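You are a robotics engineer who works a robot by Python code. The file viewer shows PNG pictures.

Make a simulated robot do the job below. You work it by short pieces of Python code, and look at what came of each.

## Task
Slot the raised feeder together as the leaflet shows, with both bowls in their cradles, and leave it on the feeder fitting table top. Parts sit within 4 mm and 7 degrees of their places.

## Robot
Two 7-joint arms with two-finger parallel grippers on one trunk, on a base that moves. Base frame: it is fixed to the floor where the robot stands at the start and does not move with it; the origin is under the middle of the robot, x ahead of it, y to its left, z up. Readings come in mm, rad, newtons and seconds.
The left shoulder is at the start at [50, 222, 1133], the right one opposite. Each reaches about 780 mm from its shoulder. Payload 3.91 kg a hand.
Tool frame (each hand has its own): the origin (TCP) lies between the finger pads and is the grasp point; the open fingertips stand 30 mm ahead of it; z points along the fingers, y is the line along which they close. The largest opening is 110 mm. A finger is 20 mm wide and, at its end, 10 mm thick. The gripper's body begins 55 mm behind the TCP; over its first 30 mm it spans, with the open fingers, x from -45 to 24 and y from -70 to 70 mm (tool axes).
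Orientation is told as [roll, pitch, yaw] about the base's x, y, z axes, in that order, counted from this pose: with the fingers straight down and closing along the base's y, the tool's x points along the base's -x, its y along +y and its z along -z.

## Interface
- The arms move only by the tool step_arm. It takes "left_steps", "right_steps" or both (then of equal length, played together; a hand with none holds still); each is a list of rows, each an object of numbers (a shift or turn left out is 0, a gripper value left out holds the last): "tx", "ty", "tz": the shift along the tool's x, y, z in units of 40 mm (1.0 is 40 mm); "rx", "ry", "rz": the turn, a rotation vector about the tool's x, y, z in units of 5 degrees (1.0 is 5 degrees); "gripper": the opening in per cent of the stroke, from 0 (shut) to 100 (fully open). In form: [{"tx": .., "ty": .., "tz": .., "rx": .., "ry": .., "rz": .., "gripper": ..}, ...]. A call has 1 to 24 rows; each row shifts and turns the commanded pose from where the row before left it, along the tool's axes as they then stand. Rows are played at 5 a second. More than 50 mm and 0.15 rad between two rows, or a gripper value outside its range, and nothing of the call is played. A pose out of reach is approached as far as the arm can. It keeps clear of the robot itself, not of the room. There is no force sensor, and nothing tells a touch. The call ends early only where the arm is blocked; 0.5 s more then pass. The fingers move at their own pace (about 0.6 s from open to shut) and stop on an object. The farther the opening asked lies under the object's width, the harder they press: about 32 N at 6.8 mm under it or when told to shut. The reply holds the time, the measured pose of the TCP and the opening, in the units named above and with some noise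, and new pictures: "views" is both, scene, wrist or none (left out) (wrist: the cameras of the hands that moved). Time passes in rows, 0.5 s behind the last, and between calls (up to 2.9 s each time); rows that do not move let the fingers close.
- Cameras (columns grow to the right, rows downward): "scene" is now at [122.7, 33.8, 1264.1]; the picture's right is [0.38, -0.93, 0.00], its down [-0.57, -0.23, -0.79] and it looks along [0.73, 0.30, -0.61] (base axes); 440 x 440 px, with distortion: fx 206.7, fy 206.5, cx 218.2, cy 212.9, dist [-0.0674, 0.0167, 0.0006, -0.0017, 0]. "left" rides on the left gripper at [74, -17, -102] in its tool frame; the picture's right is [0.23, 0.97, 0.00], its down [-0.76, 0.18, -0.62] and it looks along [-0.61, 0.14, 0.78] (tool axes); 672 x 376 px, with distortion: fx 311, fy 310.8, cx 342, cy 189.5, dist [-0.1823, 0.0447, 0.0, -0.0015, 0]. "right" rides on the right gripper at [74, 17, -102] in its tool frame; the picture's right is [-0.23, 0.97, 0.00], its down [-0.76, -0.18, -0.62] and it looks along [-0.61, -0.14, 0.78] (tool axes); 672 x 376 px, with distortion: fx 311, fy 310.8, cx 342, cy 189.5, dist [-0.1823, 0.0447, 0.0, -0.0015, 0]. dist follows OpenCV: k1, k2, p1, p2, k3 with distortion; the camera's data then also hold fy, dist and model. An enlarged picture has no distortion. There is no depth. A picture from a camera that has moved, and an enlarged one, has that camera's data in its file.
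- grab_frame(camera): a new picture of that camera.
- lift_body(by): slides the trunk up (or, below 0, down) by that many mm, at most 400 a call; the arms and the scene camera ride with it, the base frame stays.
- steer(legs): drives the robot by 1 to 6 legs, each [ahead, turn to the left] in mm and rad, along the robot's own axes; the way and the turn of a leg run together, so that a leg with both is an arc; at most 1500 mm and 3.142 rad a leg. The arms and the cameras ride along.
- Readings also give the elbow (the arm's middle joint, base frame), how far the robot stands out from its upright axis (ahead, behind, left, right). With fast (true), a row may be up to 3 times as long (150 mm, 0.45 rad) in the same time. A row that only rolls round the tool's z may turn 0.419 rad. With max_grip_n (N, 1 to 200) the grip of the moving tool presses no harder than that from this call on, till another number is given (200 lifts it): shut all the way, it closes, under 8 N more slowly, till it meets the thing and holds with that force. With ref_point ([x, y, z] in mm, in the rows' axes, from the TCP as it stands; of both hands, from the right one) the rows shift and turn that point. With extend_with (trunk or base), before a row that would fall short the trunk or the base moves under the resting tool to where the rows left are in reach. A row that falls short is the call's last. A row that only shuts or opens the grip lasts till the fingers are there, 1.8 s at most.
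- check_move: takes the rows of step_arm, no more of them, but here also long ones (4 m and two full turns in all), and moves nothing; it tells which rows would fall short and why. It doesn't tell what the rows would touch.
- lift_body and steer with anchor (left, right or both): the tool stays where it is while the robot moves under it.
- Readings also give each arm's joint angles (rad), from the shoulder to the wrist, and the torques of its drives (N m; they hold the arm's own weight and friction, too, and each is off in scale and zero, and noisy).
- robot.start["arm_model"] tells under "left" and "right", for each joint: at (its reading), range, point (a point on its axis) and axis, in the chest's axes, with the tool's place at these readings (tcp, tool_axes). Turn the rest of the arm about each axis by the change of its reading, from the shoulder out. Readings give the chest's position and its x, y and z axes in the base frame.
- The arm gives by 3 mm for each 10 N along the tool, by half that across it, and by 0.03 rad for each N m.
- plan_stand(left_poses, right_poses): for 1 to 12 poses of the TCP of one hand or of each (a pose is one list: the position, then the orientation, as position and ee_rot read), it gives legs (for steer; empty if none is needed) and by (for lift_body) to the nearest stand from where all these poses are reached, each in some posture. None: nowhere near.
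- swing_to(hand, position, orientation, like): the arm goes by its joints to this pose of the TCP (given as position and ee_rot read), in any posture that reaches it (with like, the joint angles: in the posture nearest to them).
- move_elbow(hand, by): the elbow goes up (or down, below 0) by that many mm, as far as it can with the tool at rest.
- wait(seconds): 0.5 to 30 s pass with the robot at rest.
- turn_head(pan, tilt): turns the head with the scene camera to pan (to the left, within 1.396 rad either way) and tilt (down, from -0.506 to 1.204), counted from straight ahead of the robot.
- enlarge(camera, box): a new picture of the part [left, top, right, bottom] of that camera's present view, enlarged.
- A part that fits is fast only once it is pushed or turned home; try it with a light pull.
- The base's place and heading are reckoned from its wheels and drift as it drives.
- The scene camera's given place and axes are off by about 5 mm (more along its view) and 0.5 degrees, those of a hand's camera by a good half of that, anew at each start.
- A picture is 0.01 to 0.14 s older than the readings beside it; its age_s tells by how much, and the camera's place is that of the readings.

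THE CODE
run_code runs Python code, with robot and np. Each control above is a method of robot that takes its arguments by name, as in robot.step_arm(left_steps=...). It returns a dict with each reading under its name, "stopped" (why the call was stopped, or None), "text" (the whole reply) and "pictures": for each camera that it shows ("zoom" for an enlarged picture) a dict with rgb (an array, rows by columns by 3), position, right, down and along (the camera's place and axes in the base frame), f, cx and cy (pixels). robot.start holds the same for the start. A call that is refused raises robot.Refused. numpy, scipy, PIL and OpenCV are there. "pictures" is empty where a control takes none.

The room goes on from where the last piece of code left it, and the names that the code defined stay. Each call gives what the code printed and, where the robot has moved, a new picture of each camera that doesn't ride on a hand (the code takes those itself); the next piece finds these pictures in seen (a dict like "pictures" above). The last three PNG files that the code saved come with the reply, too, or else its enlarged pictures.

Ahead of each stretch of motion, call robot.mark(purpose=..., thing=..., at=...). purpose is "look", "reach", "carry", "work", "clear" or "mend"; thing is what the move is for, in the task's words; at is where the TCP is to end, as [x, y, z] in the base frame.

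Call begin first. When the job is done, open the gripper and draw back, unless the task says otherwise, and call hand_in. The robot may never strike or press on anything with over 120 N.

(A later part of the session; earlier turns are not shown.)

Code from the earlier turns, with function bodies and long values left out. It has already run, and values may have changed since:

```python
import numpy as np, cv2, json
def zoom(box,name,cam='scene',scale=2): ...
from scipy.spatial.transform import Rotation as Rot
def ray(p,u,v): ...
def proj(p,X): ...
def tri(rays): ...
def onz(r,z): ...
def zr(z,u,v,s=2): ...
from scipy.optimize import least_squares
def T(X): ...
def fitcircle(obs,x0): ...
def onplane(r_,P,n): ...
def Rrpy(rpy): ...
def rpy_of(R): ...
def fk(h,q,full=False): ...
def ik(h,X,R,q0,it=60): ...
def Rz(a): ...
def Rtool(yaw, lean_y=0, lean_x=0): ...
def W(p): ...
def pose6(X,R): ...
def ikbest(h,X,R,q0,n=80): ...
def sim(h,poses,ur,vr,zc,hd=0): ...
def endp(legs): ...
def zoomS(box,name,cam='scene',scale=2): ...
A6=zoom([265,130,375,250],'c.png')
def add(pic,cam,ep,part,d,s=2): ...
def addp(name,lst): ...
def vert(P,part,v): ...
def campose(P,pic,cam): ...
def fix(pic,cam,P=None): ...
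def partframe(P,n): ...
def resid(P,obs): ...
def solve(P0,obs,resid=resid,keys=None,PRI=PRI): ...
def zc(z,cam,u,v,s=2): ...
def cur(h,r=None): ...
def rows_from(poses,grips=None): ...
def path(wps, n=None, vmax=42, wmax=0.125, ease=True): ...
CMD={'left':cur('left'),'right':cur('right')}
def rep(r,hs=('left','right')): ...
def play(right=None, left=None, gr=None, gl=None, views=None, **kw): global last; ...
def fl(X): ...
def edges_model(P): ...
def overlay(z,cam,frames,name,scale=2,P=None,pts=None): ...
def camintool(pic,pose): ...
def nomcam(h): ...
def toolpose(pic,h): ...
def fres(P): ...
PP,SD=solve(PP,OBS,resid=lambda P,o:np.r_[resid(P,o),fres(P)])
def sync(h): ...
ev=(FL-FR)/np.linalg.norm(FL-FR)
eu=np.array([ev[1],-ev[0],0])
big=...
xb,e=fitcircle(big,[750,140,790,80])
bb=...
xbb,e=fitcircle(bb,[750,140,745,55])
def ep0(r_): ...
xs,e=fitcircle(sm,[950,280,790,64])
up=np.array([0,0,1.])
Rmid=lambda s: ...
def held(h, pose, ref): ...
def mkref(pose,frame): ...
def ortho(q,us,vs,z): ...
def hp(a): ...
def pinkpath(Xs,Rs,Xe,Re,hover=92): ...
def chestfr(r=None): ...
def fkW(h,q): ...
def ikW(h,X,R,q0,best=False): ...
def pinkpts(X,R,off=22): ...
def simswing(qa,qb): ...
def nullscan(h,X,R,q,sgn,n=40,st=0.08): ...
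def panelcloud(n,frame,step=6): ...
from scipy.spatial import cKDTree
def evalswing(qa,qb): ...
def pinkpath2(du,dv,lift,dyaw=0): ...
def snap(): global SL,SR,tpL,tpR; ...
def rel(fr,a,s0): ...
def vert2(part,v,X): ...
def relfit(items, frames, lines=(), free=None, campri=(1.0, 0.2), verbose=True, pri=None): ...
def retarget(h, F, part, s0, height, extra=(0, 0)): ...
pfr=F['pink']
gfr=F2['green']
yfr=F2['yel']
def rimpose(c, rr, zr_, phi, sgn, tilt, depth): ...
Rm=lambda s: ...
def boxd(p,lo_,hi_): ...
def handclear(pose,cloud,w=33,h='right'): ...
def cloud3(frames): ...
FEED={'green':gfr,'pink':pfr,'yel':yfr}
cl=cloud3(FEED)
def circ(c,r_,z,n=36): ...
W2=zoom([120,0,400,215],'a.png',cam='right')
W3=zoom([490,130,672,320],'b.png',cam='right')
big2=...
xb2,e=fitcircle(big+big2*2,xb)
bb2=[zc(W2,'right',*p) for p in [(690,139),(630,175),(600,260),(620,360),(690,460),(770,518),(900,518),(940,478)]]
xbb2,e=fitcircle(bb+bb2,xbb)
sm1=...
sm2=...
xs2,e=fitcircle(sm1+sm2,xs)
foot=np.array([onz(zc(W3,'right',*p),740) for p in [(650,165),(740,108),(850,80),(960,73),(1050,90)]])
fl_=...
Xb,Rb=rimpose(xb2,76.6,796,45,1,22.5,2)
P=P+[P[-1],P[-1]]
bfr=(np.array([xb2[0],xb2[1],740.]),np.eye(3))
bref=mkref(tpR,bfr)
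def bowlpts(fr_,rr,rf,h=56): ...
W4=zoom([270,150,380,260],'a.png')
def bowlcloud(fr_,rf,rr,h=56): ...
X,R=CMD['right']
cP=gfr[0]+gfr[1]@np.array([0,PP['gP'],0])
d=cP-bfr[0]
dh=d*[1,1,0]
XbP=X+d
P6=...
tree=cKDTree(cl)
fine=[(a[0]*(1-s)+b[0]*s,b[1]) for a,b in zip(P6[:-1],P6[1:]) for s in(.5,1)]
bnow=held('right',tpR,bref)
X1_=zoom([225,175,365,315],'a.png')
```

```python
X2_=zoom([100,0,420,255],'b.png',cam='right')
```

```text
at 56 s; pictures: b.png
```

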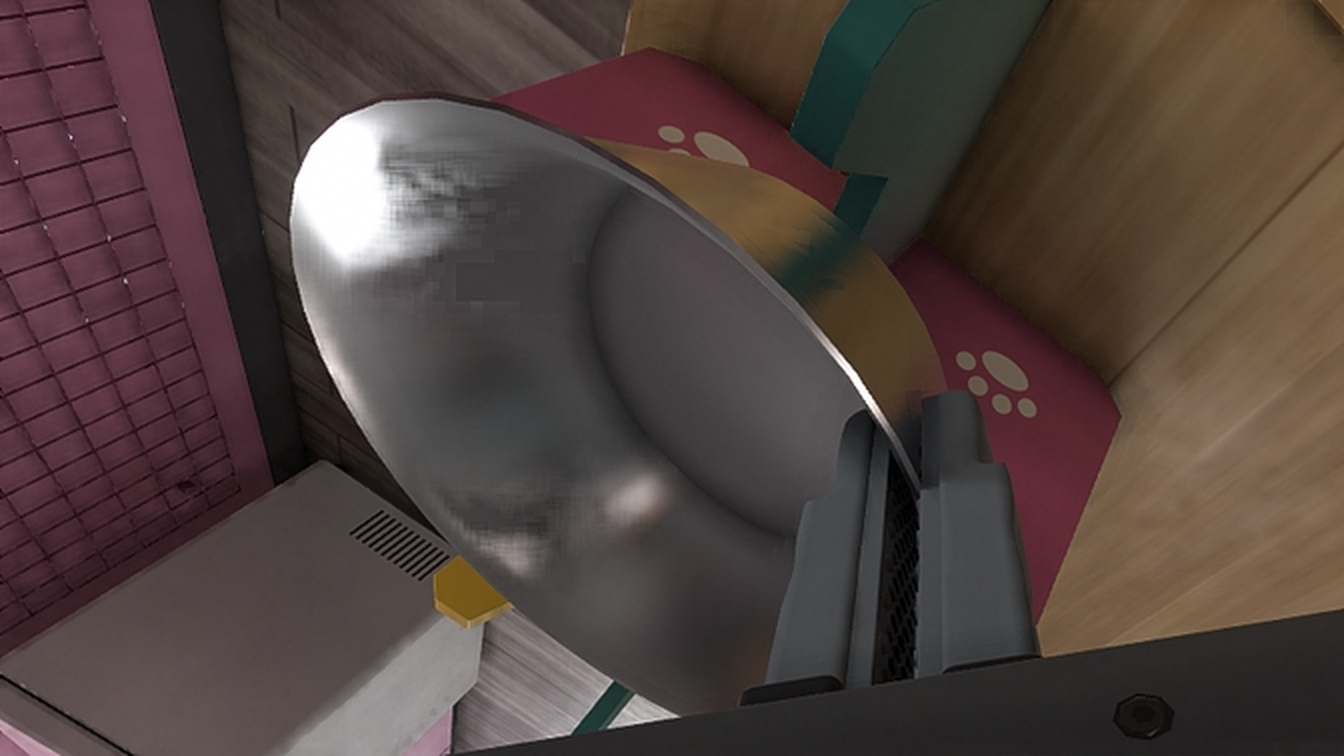

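```python
def fitbowl(obs,fr0,rr,rf,hr=56,hf=1.3,freeR=False):
    # obs: (pic,cam,kind,[uv])
    Q=[(fix(p,c),k,(np.array(uv,float)+.5)/2-.5) for p,c,k,uv in obs]
    def frm(x): return fr0[0]+x[:3],Rot.from_rotvec(np.radians([x[3],x[4],0])).as_matrix()@fr0[1]
    def f(x):
        c,R=frm(x);out=[]
        for q,k,uv in Q:
            r_,h={'rim':(rr+x[5],hr),'floor':(rf+x[6],hf),'foot':(rf+1.8,0)}[k]
            pts=proj(q,c+circ([0,0],r_,h,720)@R.T);tg=np.roll(pts,-1,0)-np.roll(pts,1,0);tg/=np.linalg.norm(tg,axis=1)[:,None]
            for u in uv:
                i=np.argmin(np.linalg.norm(pts-u,axis=1));e=u-pts[i];out.append(e[0]*tg[i][1]-e[1]*tg[i][0])
        return np.r_[out,x[:3]/8,x[3:5]/8,x[5:7]/.3]
    s=least_squares(f,np.zeros(7),loss='soft_l1',f_scale=1.5,diff_step=None,x_scale=1)
    print('bowl fit',s.x,'rms',s.fun[:-7].std().round(2));return frm(s.x)
obs=[(X1_,'scene','rim',[(197,330),(208,262),(245,207),(400,146),(480,156),(580,205),(660,280),(706,365),(717,440),(695,528),(640,582),(530,615),(440,606),(360,574),(280,516),(222,432)]),
(X1_,'scene','floor',[(244,405),(262,343),(310,300),(360,290),(430,303),(490,343),(535,410),(546,470),(525,531),(470,567),(420,573),(340,551),(275,489)]),
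(X2_,'right','rim',[(290,220),(305,155),(350,110),(420,93),(500,103),(585,137),(700,208),(800,302),(870,395),(305,320),(350,412),(440,535),(510,600),(615,678),(680,713)]),
(X2_,'right','floor',[(615,203),(590,280),(602,365),(650,445),(720,510),(785,543)])]
bfit=fitbowl(obs,bnow,78.8,52)
items=[(X1_,'scene','green',{'Lch':[(113,369),(118,347)],'Lto':[(140,362),(144,341)],'Lbu':[(88,483)],'Lbo':[(112,500)],'HRt':[(839,511),(835,485)],'HRb':[(809,566)]}),
(X1_,'scene','pink',{'Lti':[(424,634),(395,628)],'Lto':[(423,686),(393,679)],'Lch':[(413,720),(384,713)],'Lbu':[(322,782),(300,777)],'Lpaw':[None,(323,643)]}),
(X2_,'right','pink',{'Rpaw':[None,(1005,371)],'Rbu':[None,(1120,417)],'Lbu':[None,(650,47)]}),
(X2_,'right','green',{'Lcr':[None,(887,177)],'Lti':[(790,133),(833,171)]})]
F3=relfit(items,{'green':gfr,'pink':pfr},pri={'green':(1.5,.3),'pink':(1.5,.3)},campri=(.3,.05))
cP2=F3['green'][0]+F3['green'][1]@np.array([0,PP['gP'],0]);print('cradle',T(cP2),T(F3['pink'][0]))
print('bowl',T(bfit[0]),'axis',np.degrees(bfit[1][:,2]@eu),np.degrees(bfit[1][:,2]@ev))
overlay(X2_,'right',F3,'b.png',pts=bowlpts(bfit,78.8,52))
```

```text
bowl fit [ 3.1   0.14 -3.39  1.71 -1.01 -0.27  0.17] rms 2.01
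parts {'green': array([-0.41, -1.31,  0.08, -0.36,  0.12, -0.14]), 'pink': array([ 1.92, -1.19, -0.86, -0.03, -0.28,  0.1 ])} cams {'right': array([-0.59,  0.24, -0.03,  0.03,  0.04, -0.03]), 'scene': array([ 0.48, -0.14,  0.06, -0.02, -0.11, -0.  ])} {'sw': 4.55, 'mw': 6.6, 'mh': 2.2} rms 0.53
   ('right', 'green', 'Lti', 1, array([-1.26, -2.34]))
cradle [114.11 319.22 740.56] [114.48 319.42 739.39]
bowl [117.8  320.75 842.55] axis -1.6192318612168666 -1.7494228053059333
at 56 s; pictures: b.png
```

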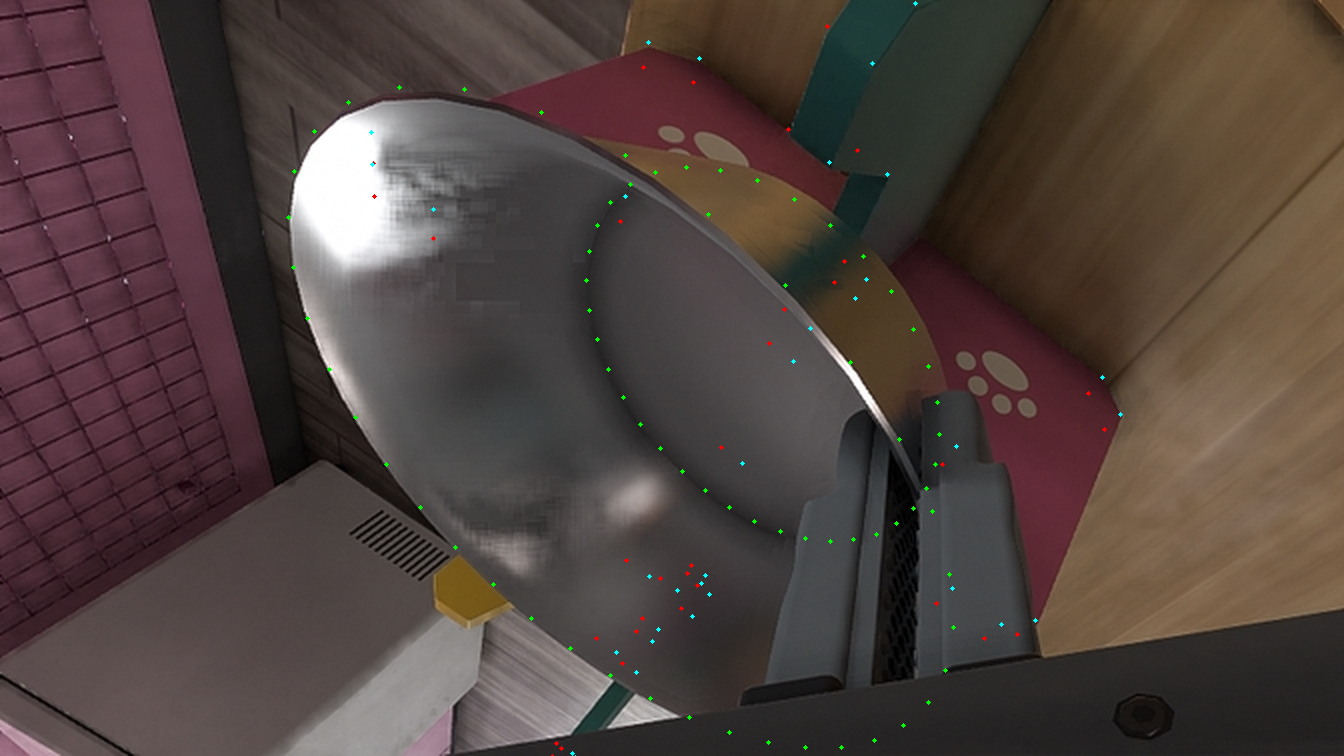

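```python
def level_to(bf,center,z):
    ax=bf[1][:,2];w=np.cross(ax,up);Q=Rot.from_rotvec(w/np.linalg.norm(w)*np.arcsin(np.linalg.norm(w))).as_matrix()
    X,R=CMD['right'];return np.r_[center[:2],z]+Q@(X-bf[0]),Q@R
cP2=(cP2+F3['pink'][0])/2
bref=mkref(tpR,bfit)
Xn,Rn=level_to(bfit,cP2,819.2);X,R=CMD['right'];print(Xn-X)
robot.mark(purpose='carry',thing='big bowl into the pink cradle',at=fl(Xn))
r=play(right=[(X,R),(Xn+up*13,Rn),(Xn+up*5,Rn),(Xn+up*1.5,Rn),(Xn,Rn)])
snap();bnow=held('right',tpR,bref);print(T(bnow[0]))
Y1=zoom([225,175,365,315],'a.png');overlay(Y1,'scene',F3,'a2.png',pts=bowlpts((np.r_[cP2[:2],819.7],np.eye(3)),78.8,52))
Y2=zoom([100,0,420,255],'b.png',cam='right');overlay(Y2,'right',F3,'b.png',pts=bowlpts((np.r_[cP2[:2],819.7],np.eye(3)),78.8,52))
```

```text
[ -1.9   -0.01 -26.45]
["right joints allow a turn about the tool's z of: [4.363, -1.92]"]
right pos [627.9 264.8 876.1] T [164.55 373.62 876.1 ] err [-1.54 -1.08  0.4 ] rot err [-0.19 -0.1  -0.2 ] w 3.9 elbowT [ 148.76  163.59 1132.3 ]
   q [1.592, 0.164, -1.878, 1.552, -1.307, 1.637, -1.0] tq [9.32, -0.56, 4.81, -0.57, 0.34, 0.38, -0.12]
t 57.6 stopped None chest [263.7, 240.2, 1133.3]
[113.41 318.3  819.38]
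at 58 s; pictures: scene, a.png, a2.png, b.png
```

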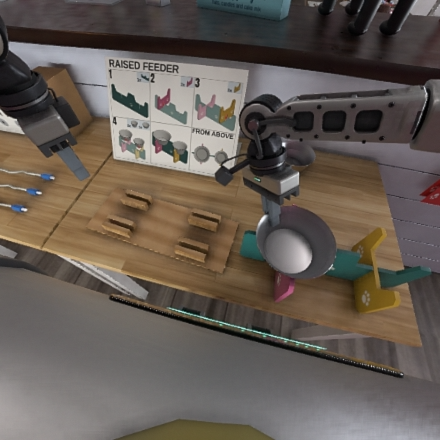

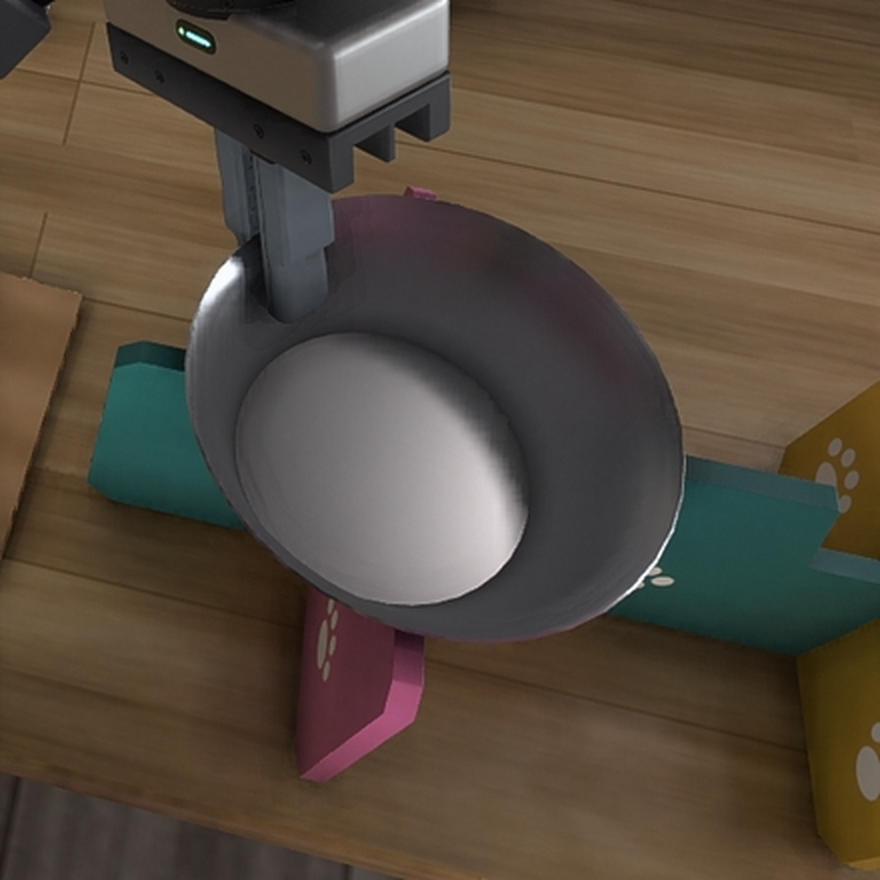

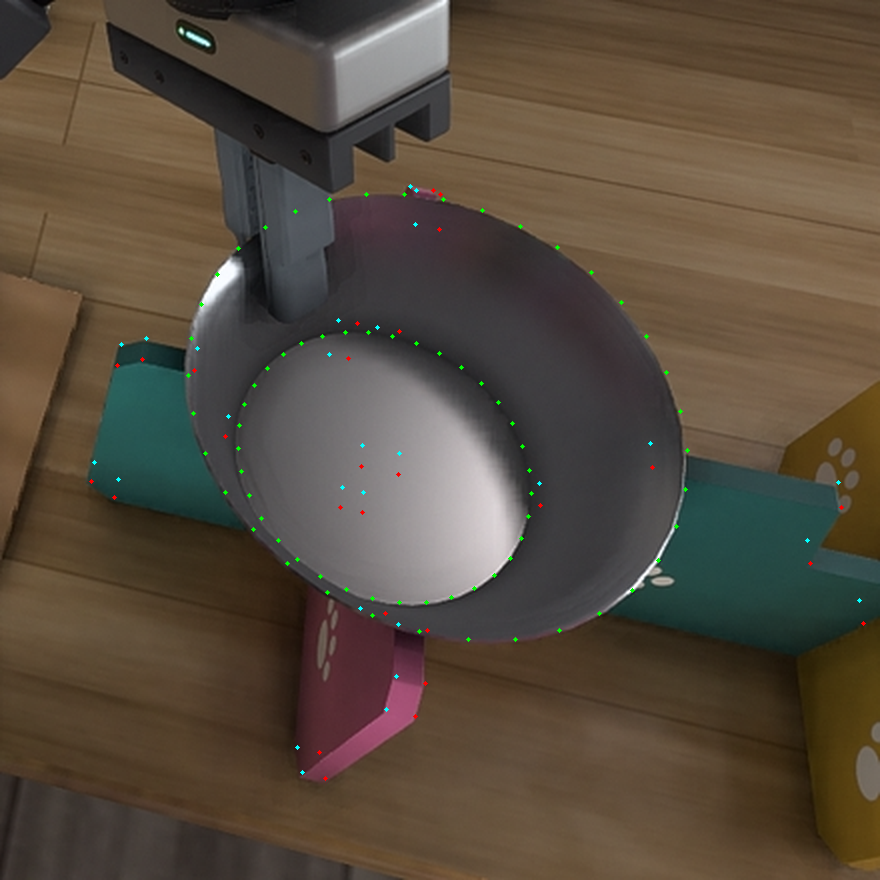

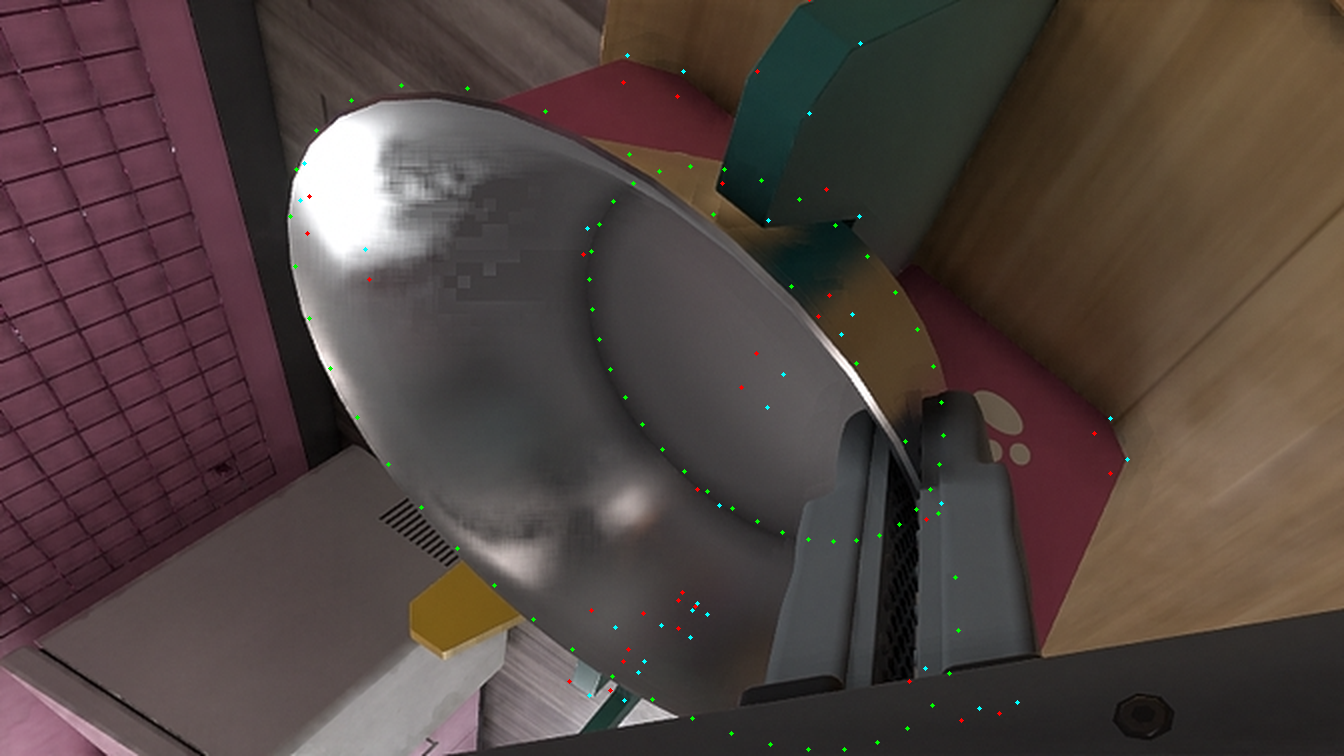

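```python
X,R=CMD['right']
zt_=R[:,2]
P7a=[(X,R),(X-up*.6,R),(X-up*.6,R),(X-zt_*14,R),(X-zt_*42,R)]
Xs_,Rs_=rimpose(xs2,59.6,795.7,-135,-1,18.4,2.5);Xsp=Xs_-Rs_[:,2]*52;print(T(Xs_),np.degrees(rpy_of(Rs_)))
rv=Rot.from_matrix(Rs_@R.T).as_rotvec();Rm=lambda s:Rot.from_rotvec(rv*s).as_matrix()@R
P7b=path([P7a[-1],(W([215,385,930]),Rm(.12)),(W([320,310,900]),Rm(.6)),(Xsp+up*22-eu*14,Rm(.97)),(Xsp,Rs_)],vmax=40,ease=False)
P7b=P7b[:-1]+[(P7b[-2][0]*.3+P7b[-1][0]*.7,Rs_),P7b[-1]]
cY=gfr[0]+gfr[1]@np.array([0,PP['gY'],0])
Xsq,Rsq=rimpose(cY,59.6,795.7+80,-122,-1,18.4,2.5)
P8=path([(Xs_,Rs_),(Xs_+up*60-eu*30,Rs_),(W([280,130,940]),Rs_),(Xsq+up*75,Rsq),(Xsq,Rsq)],n=7,ease=False)
print(len(P7a+P7b[1:]+P8),robot.check_move(right_steps=rows_from(P7a+P7b[1:]+P8))['text'])
bigfr=(np.r_[cP2[:2],819.7],np.eye(3))
cl2=np.vstack([cl,bowlcloud(bigfr,53.7,78.8)])
for p in P7a+P7b[1:]+[(Xs_,Rs_),(Xsq,Rsq)]: print(T(p[0]).round(),handclear(p,cl2,w=28))
```

```text
[430.96 265.73 793.33] [ 18.4    0.   -34.29]
22 every row is in reach
[166. 374. 876.] {'f': 11, 'b': 54, 'm': 55, 'c': 90}
[166. 374. 875.] {'f': 11, 'b': 53, 'm': 54, 'c': 90}
[166. 374. 875.] {'f': 11, 'b': 53, 'm': 54, 'c': 90}
[170. 379. 888.] {'f': 11, 'b': 68, 'm': 69, 'c': 103}
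[179. 387. 914.] {'f': 15, 'b': 96, 'm': 97, 'c': 129}
[214. 385. 930.] {'f': 34, 'b': 119, 'm': 122, 'c': 149}
[246. 372. 926.] {'f': 39, 'b': 117, 'm': 127, 'c': 147}
[276. 348. 917.] {'f': 49, 'b': 107, 'm': 131, 'c': 139}
[305. 321. 905.] {'f': 70, 'b': 100, 'm': 142, 'c': 130}
[336. 299. 895.] {'f': 104, 'b': 107, 'm': 161, 'c': 129}
[368. 274. 885.] {'f': 143, 'b': 130, 'm': 188, 'c': 134}
[397. 257. 871.] {'f': 176, 'b': 155, 'm': 210, 'c': 139}
[413. 255. 851.] {'f': 188, 'b': 158, 'm': 215, 'c': 134}
[419. 254. 843.] {'f': 193, 'b': 161, 'm': 218, 'c': 135}
[431. 266. 793.] {'f': 197, 'b': 162, 'm': 219, 'c': 122}
[ 84.  81. 873.] {'f': 17, 'b': 60, 'm': 59, 'c': 90}
at 58 s; pictures: scene
```

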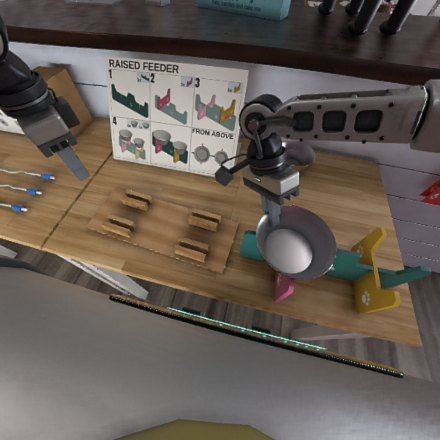

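```python
robot.mark(purpose='clear',thing='big bowl',at=fl(P7a[-1][0]))
r=play(right=P7a,gr=[None,26,26,None,None])
robot.mark(purpose='reach',thing='small bowl',at=fl(Xs_))
r=play(right=P7b)
snap()
sfr=(np.array([xs2[0],xs2[1],740.]),np.eye(3))
overlay(SR,'right',{},'r.png',pts=bowlpts(sfr,62.9,39.6))
Z1=zoom([225,175,365,315],'a.png');overlay(Z1,'scene',F3,'a.png',pts=bowlpts(bigfr,78.8,52))
Z2=zoom([280,0,600,230],'b.png',cam='right')
```

```text
["right joints allow a turn about the tool's z of: [4.363, -1.92]"]
right pos [638.  281.1 914.2] T [177.5  387.76 914.2 ] err [-1.34  0.59  0.39] rot err [ 0.19  0.05 -0.2 ] w 28.6 elbowT [ 149.42  175.17 1148.3 ]
   q [1.648, 0.133, -1.819, 1.489, -1.248, 1.71, -1.028] tq [9.98, -0.55, 5.49, -1.27, 0.51, 0.48, -0.13]
t 59.1 stopped None chest [263.7, 240.0, 1133.2]
["right joints allow a turn about the tool's z of: [4.887, -1.047]"]
right pos [900.8 193.9 844.9] T [419.53 253.26 844.9 ] err [ 0.34 -0.82  2.23] rot err [ 0.04 -0.03  0.09] w 28.6 elbowT [ 126.82   81.44 1091.4 ]
   q [1.429, 0.452, -1.698, 0.988, -1.487, 1.031, -1.845] tq [11.31, -0.16, 4.45, -0.18, 0.05, -0.28, -0.05]
t 61.4 stopped None chest [263.5, 239.4, 1131.6]
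at 61 s; pictures: scene, r.png, a.png, b.png
```

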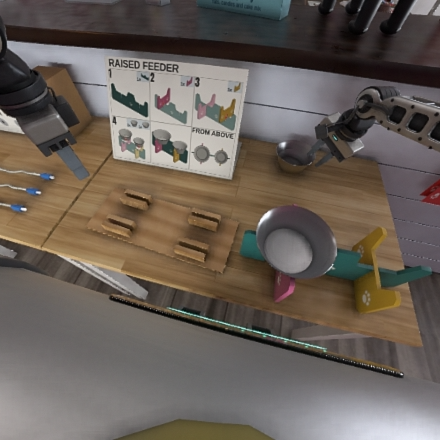

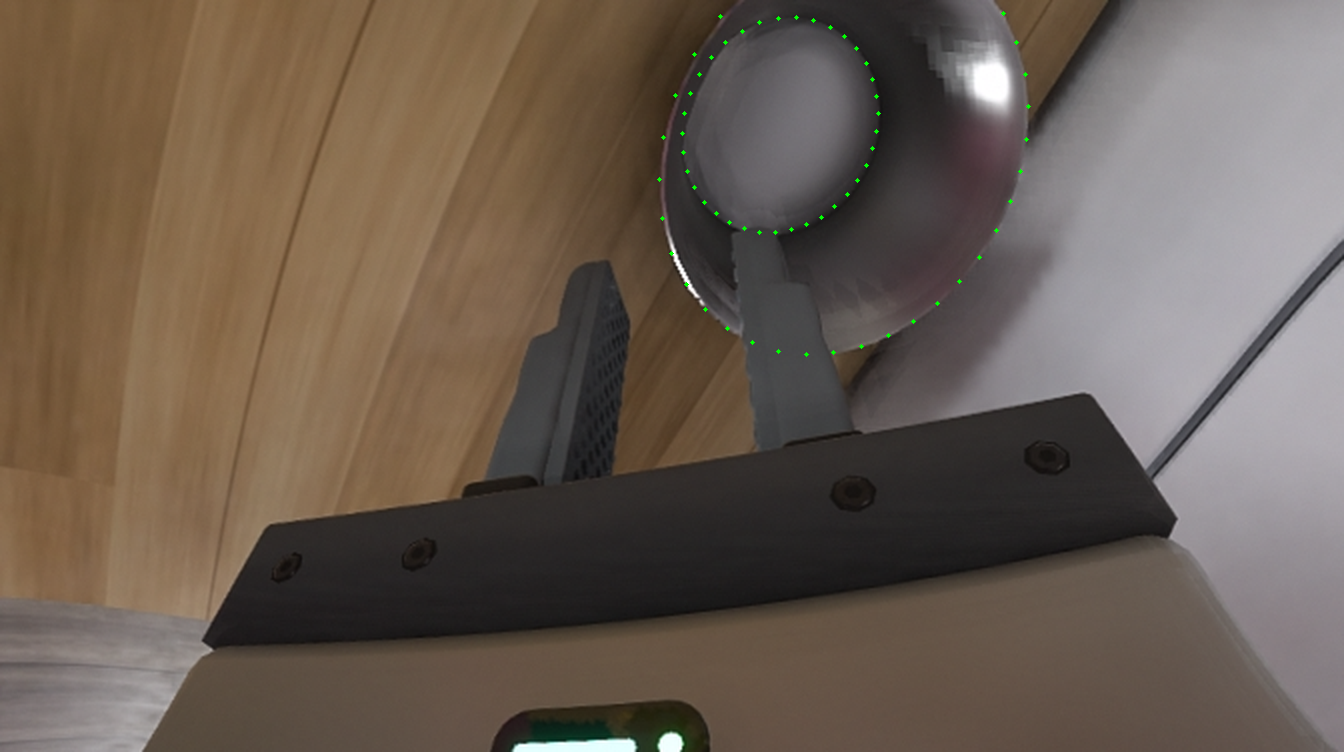

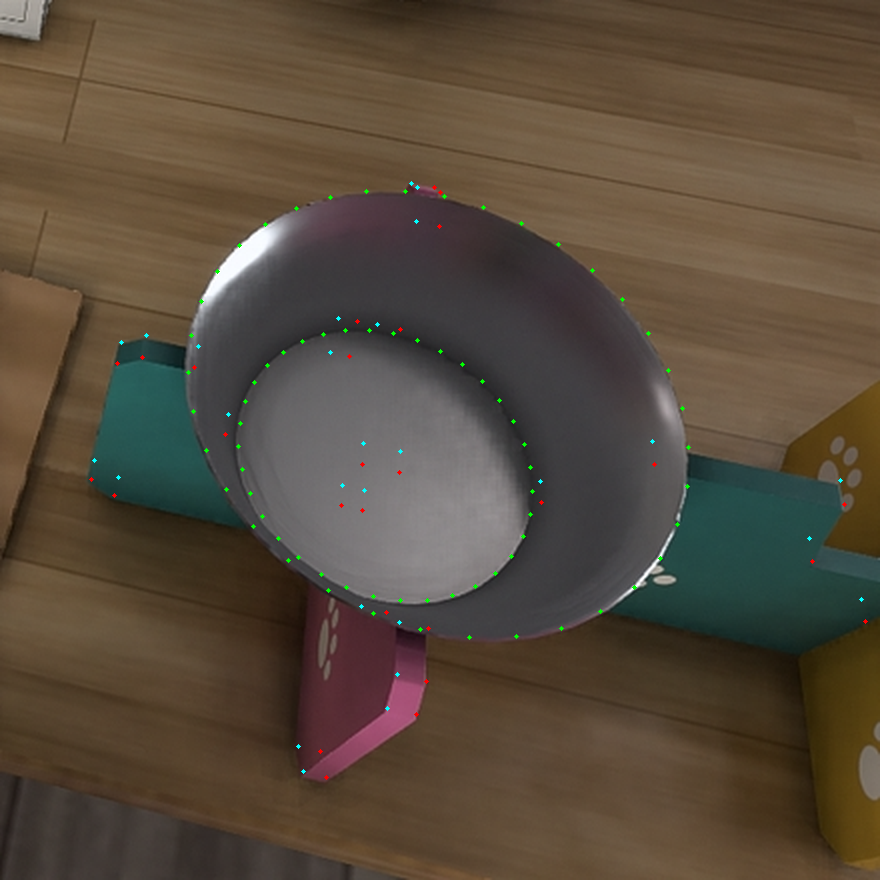

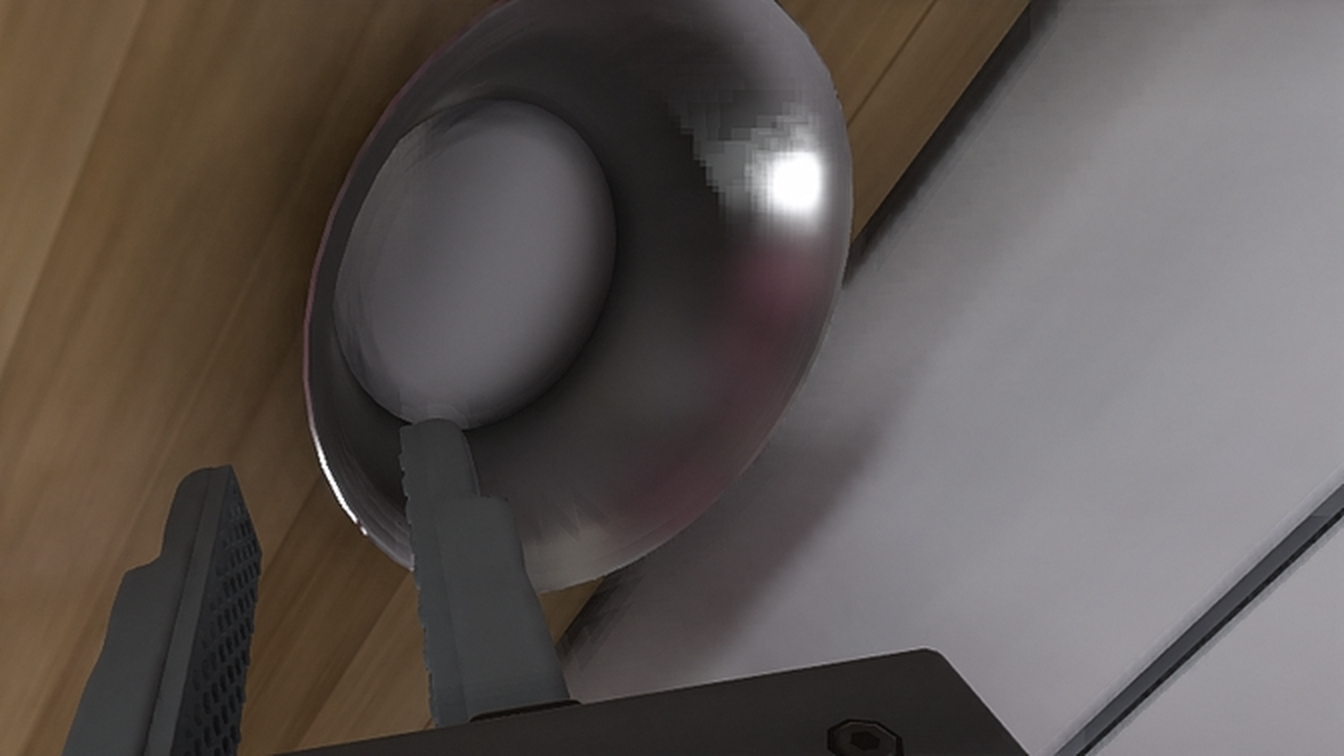

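```python
obs=[(Z2,'right','rim',[(500,2),(430,57),(365,145),(322,245),(303,350),(312,440),(360,528),(410,570),(560,590),(660,545),(760,455),(830,325),(853,200),(835,85),(785,10)]),
(Z2,'right','floor',[(333,310),(352,215),(420,122),(500,99),(580,135),(616,230),(590,330),(520,410),(380,400)]),
(A6,'scene','rim',[(110,165),(135,115),(220,89),(320,115),(380,165),(394,210),(368,255),(280,278),(190,258),(130,214)])]
sfit=fitbowl(obs,sfr,62.5,39.6);print(T(sfit[0]))
cs=sfit[0]+sfit[1]@[0,0,28]
Xs_,Rs_=rimpose(cs,59.8,795.8,-135,-1,18.6,3.5)
X,R=CMD['right']
robot.mark(purpose='reach',thing='small bowl',at=fl(Xs_))
P=path([(X,R),(Xs_,Rs_)],n=3);P=P+[P[-1],P[-1]]
r=play(right=P,gr=[None,None,None,22,None,0])
snap()
sfr=(np.array([cs[0],cs[1],740.]),np.eye(3));sref=mkref(tpR,sfr)
overlay(SR,'right',{},'r.png',pts=bowlpts(sfr,62.5,39.6))
Z3=zoom([300,215,440,335],'a.png');overlay(Z3,'scene',FEED,'a2.png')
```

```text
bowl fit [ 1.66  0.38 -1.25  0.44 -0.16  0.59  0.36] rms 0.91
[474.25 307.39 738.75]
["right joints allow a turn about the tool's z of: [5.061, -1.047]"]
right pos [910.4 208.4 796.3] T [431.66 265.72 796.3 ] err [-0.97 -0.16  3.82] rot err [ 0.16 -0.52  0.09] w 4.7 elbowT [ 130.61  118.18 1059.7 ]
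   q [1.326, 0.326, -1.682, 0.768, -1.475, 0.958, -1.953] tq [10.62, 0.05, 2.9, 0.1, 0.09, 0.27, -0.06]
t 63.0 stopped None chest [263.5, 239.5, 1131.6]
at 63 s; pictures: scene, r.png, a.png, a2.png
```

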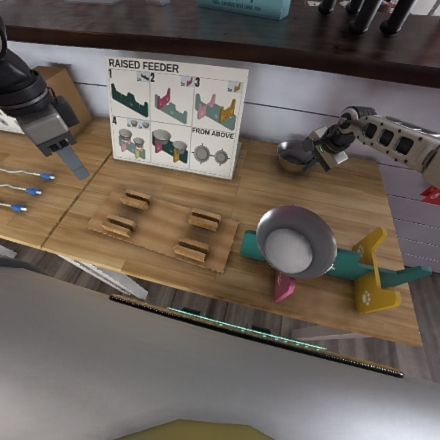

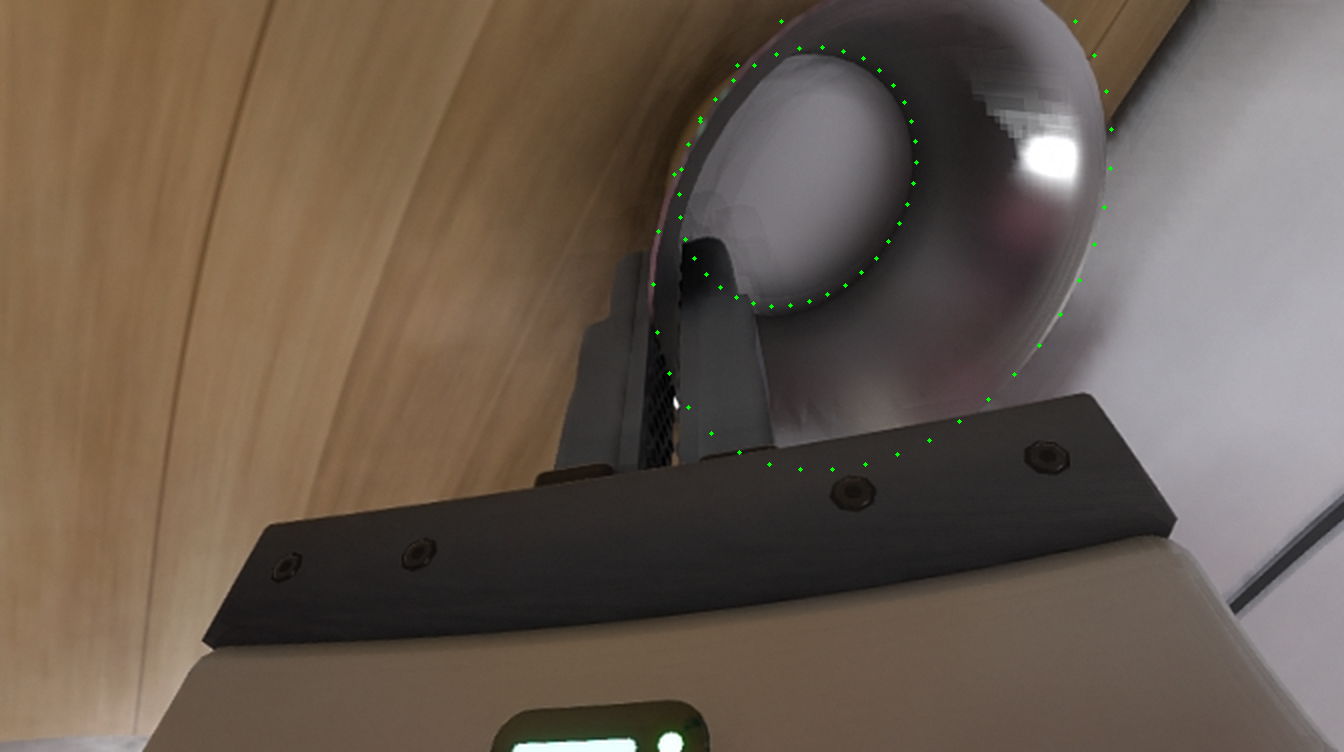

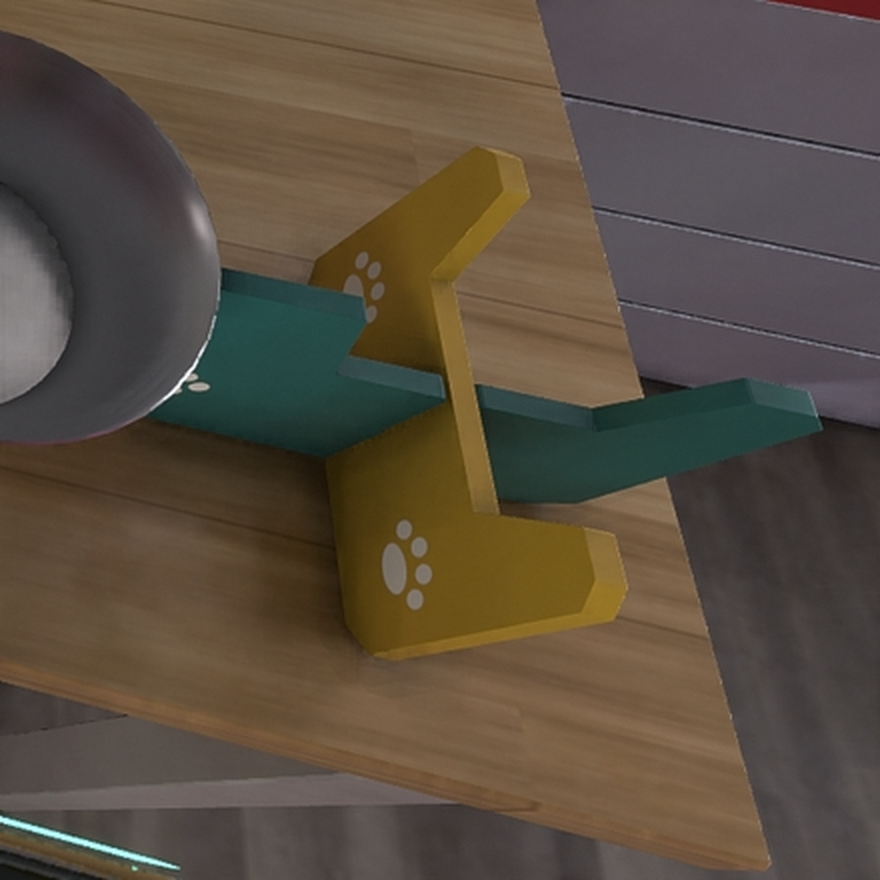

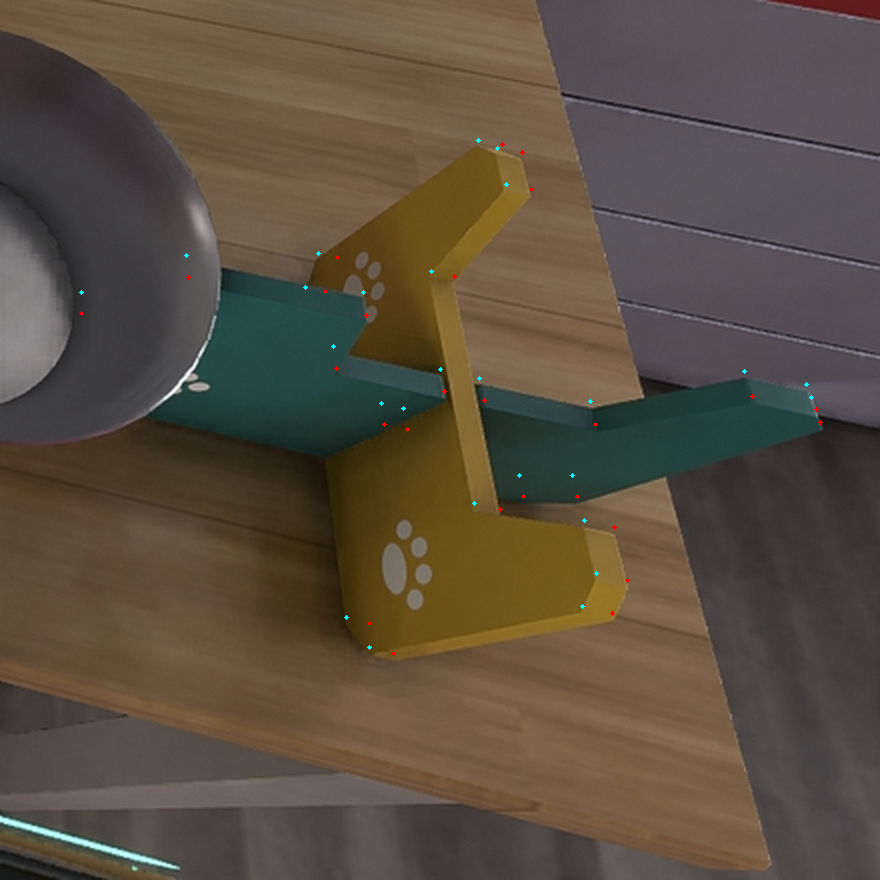

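```python
items=[(Z3,'scene','yel',{'Lcr':[(499,515),(474,510)],'Rcr':[(454,283),(430,277)],'Lti':[(614,534),(585,527)],'Lto':[(627,589),(597,580)],'Lch':[(615,620),(583,613)],'Rti':[(530,195),(505,189)],'Rto':[(521,158),(496,152)],'Lpaw':[None,(394,568)]}),
(Z3,'scene','green',{'HRt':[(367,321),(364,298)],'HRb':[(337,372)],'Rcr':[(596,431),(592,408)],'Rti':[(755,403),(747,378)],'Rch':[(823,429)],'Rbu':[(579,503)]})]
F4=relfit(items,{'green':(np.r_[gfr[0][:2],740],Rz(np.radians(10.7))),'yel':(np.r_[yfr[0][:2],740],Rz(np.radians(100.7)))},pri={'green':(1.5,.2),'yel':(1.5,.2)},campri=(.7,.1))
print(rel(F4,'yel',PP['gY']),T(F4['yel'][0]))
cY=(F4['green'][0]+F4['green'][1]@np.array([0,PP['gY'],0])+F4['yel'][0])/2;cY[2]=819.7;print(T(cY))
X,R=CMD['right'];Qf=Rz(np.radians(12))
def bp(c,s): # hand pose for bowl bottom centre c, turned by share s
    Q=Rz(np.radians(12*s));return c+Q@(X-sfr[0]),Q@R
d=(cY-sfr[0])*[1,1,0];c0=sfr[0]
P8=[(X,R)]+path([bp(c0+up*10,0),bp(c0+up*55+d*.08,.05),bp(c0+up*130+d*.42,.45),bp(c0+up*154+d*.75,.8),bp(c0+up*148+d*.95,1),bp(cY+up*28,1)],vmax=38)
tree=cKDTree(cl2);ref_=mkref((X,R),sfr)
fine=[(a[0]*(1-s)+b[0]*s,b[1]) for a,b in zip(P8[:-1],P8[1:]) for s in(.5,1)]
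print(len(P8),[round(tree.query(bowlcloud(held('right',p,ref_),41.5,62.5))[0].min()) for p in fine])
print([min(handclear(p,cl2,w=5).values()) for p in P8])
print(robot.check_move(right_steps=rows_from(P8+[bp(cY,1)]))['text'])
```

```text
parts {'green': array([-0.82, -0.36,  0.65, -0.12, -0.08,  0.07]), 'yel': array([-1.67,  0.16,  1.38,  0.13, -0.01,  0.16])} cams {'scene': array([ 0.52,  0.04, -0.43,  0.04, -0.03, -0.01])} {'sw': 4.55, 'mw': 6.6, 'mh': 2.2} rms 0.36
(array([-0.  ,  0.7 ,  0.52]), array([0.26, 0.02, 0.09])) [114.34 131.3  741.38]
[114.34 130.95 819.7 ]
16 [201, 201, 197, 193, 183, 174, 162, 152, 141, 132, 123, 115, 107, 101, 93, 86, 77, 67, 53, 41, 31, 27, 27, 26, 24, 22, 13, 13, 12, 9]
[123, 126, 125, 126, 124, 111, 96, 89, 79, 56, 44, 46, 56, 43, 28, 20]
every row is in reach
at 63 s; pictures: scene
```

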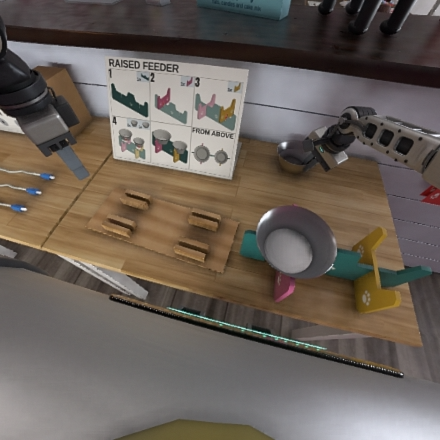

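```python
P8=[(X,R)]+path([bp(c0+up*10,0),bp(c0+up*55+d*.08,.05),bp(c0+up*130+d*.42,.45),bp(c0+up*155+d*.75,.8),bp(c0+up*150+d*.94,.97),bp(c0+up*134+d*.995,1),bp(cY+up*30,1)],vmax=38)
fine=[(a[0]*(1-s)+b[0]*s,b[1]) for a,b in zip(P8[:-1],P8[1:]) for s in(.5,1)]
print(len(P8),[round(tree.query(bowlcloud(held('right',p,ref_),41.5,62.5))[0].min()) for p in fine][-10:])
robot.mark(purpose='carry',thing='small bowl into the yellow cradle',at=fl(bp(cY,1)[0]))
r=play(right=P8)
snap();snow=held('right',tpR,sref);print(T(snow[0]))
AA1=zoom([320,205,440,335],'a.png')
AA2=zoom([290,0,610,240],'b.png',cam='right')
overlay(AA2,'right',F4,'b2.png',pts=bowlpts(snow,62.5,39.6))
```

```text
16 [31, 28, 28, 27, 25, 23, 14, 17, 13, 9]
["right joints allow a turn about the tool's z of: [5.061, -0.873]"]
right pos [599.4 -37.5 900.1] T [ 80.39  81.87 900.1 ] err [-1.98 -0.23 -2.08] rot err [-0.32 -0.24  0.12] w 4.3 elbowT [-206.69  -99.45 1126.3 ]
   q [1.574, 1.836, -1.784, 2.361, -1.569, 1.138, -2.077] tq [2.01, -0.39, 4.81, 0.71, 0.25, -0.25, -0.06]
t 66.5 stopped None chest [264.3, 239.9, 1131.3]
[114.54 129.24 846.02]
at 66 s; pictures: scene, a.png, b.png, b2.png
```

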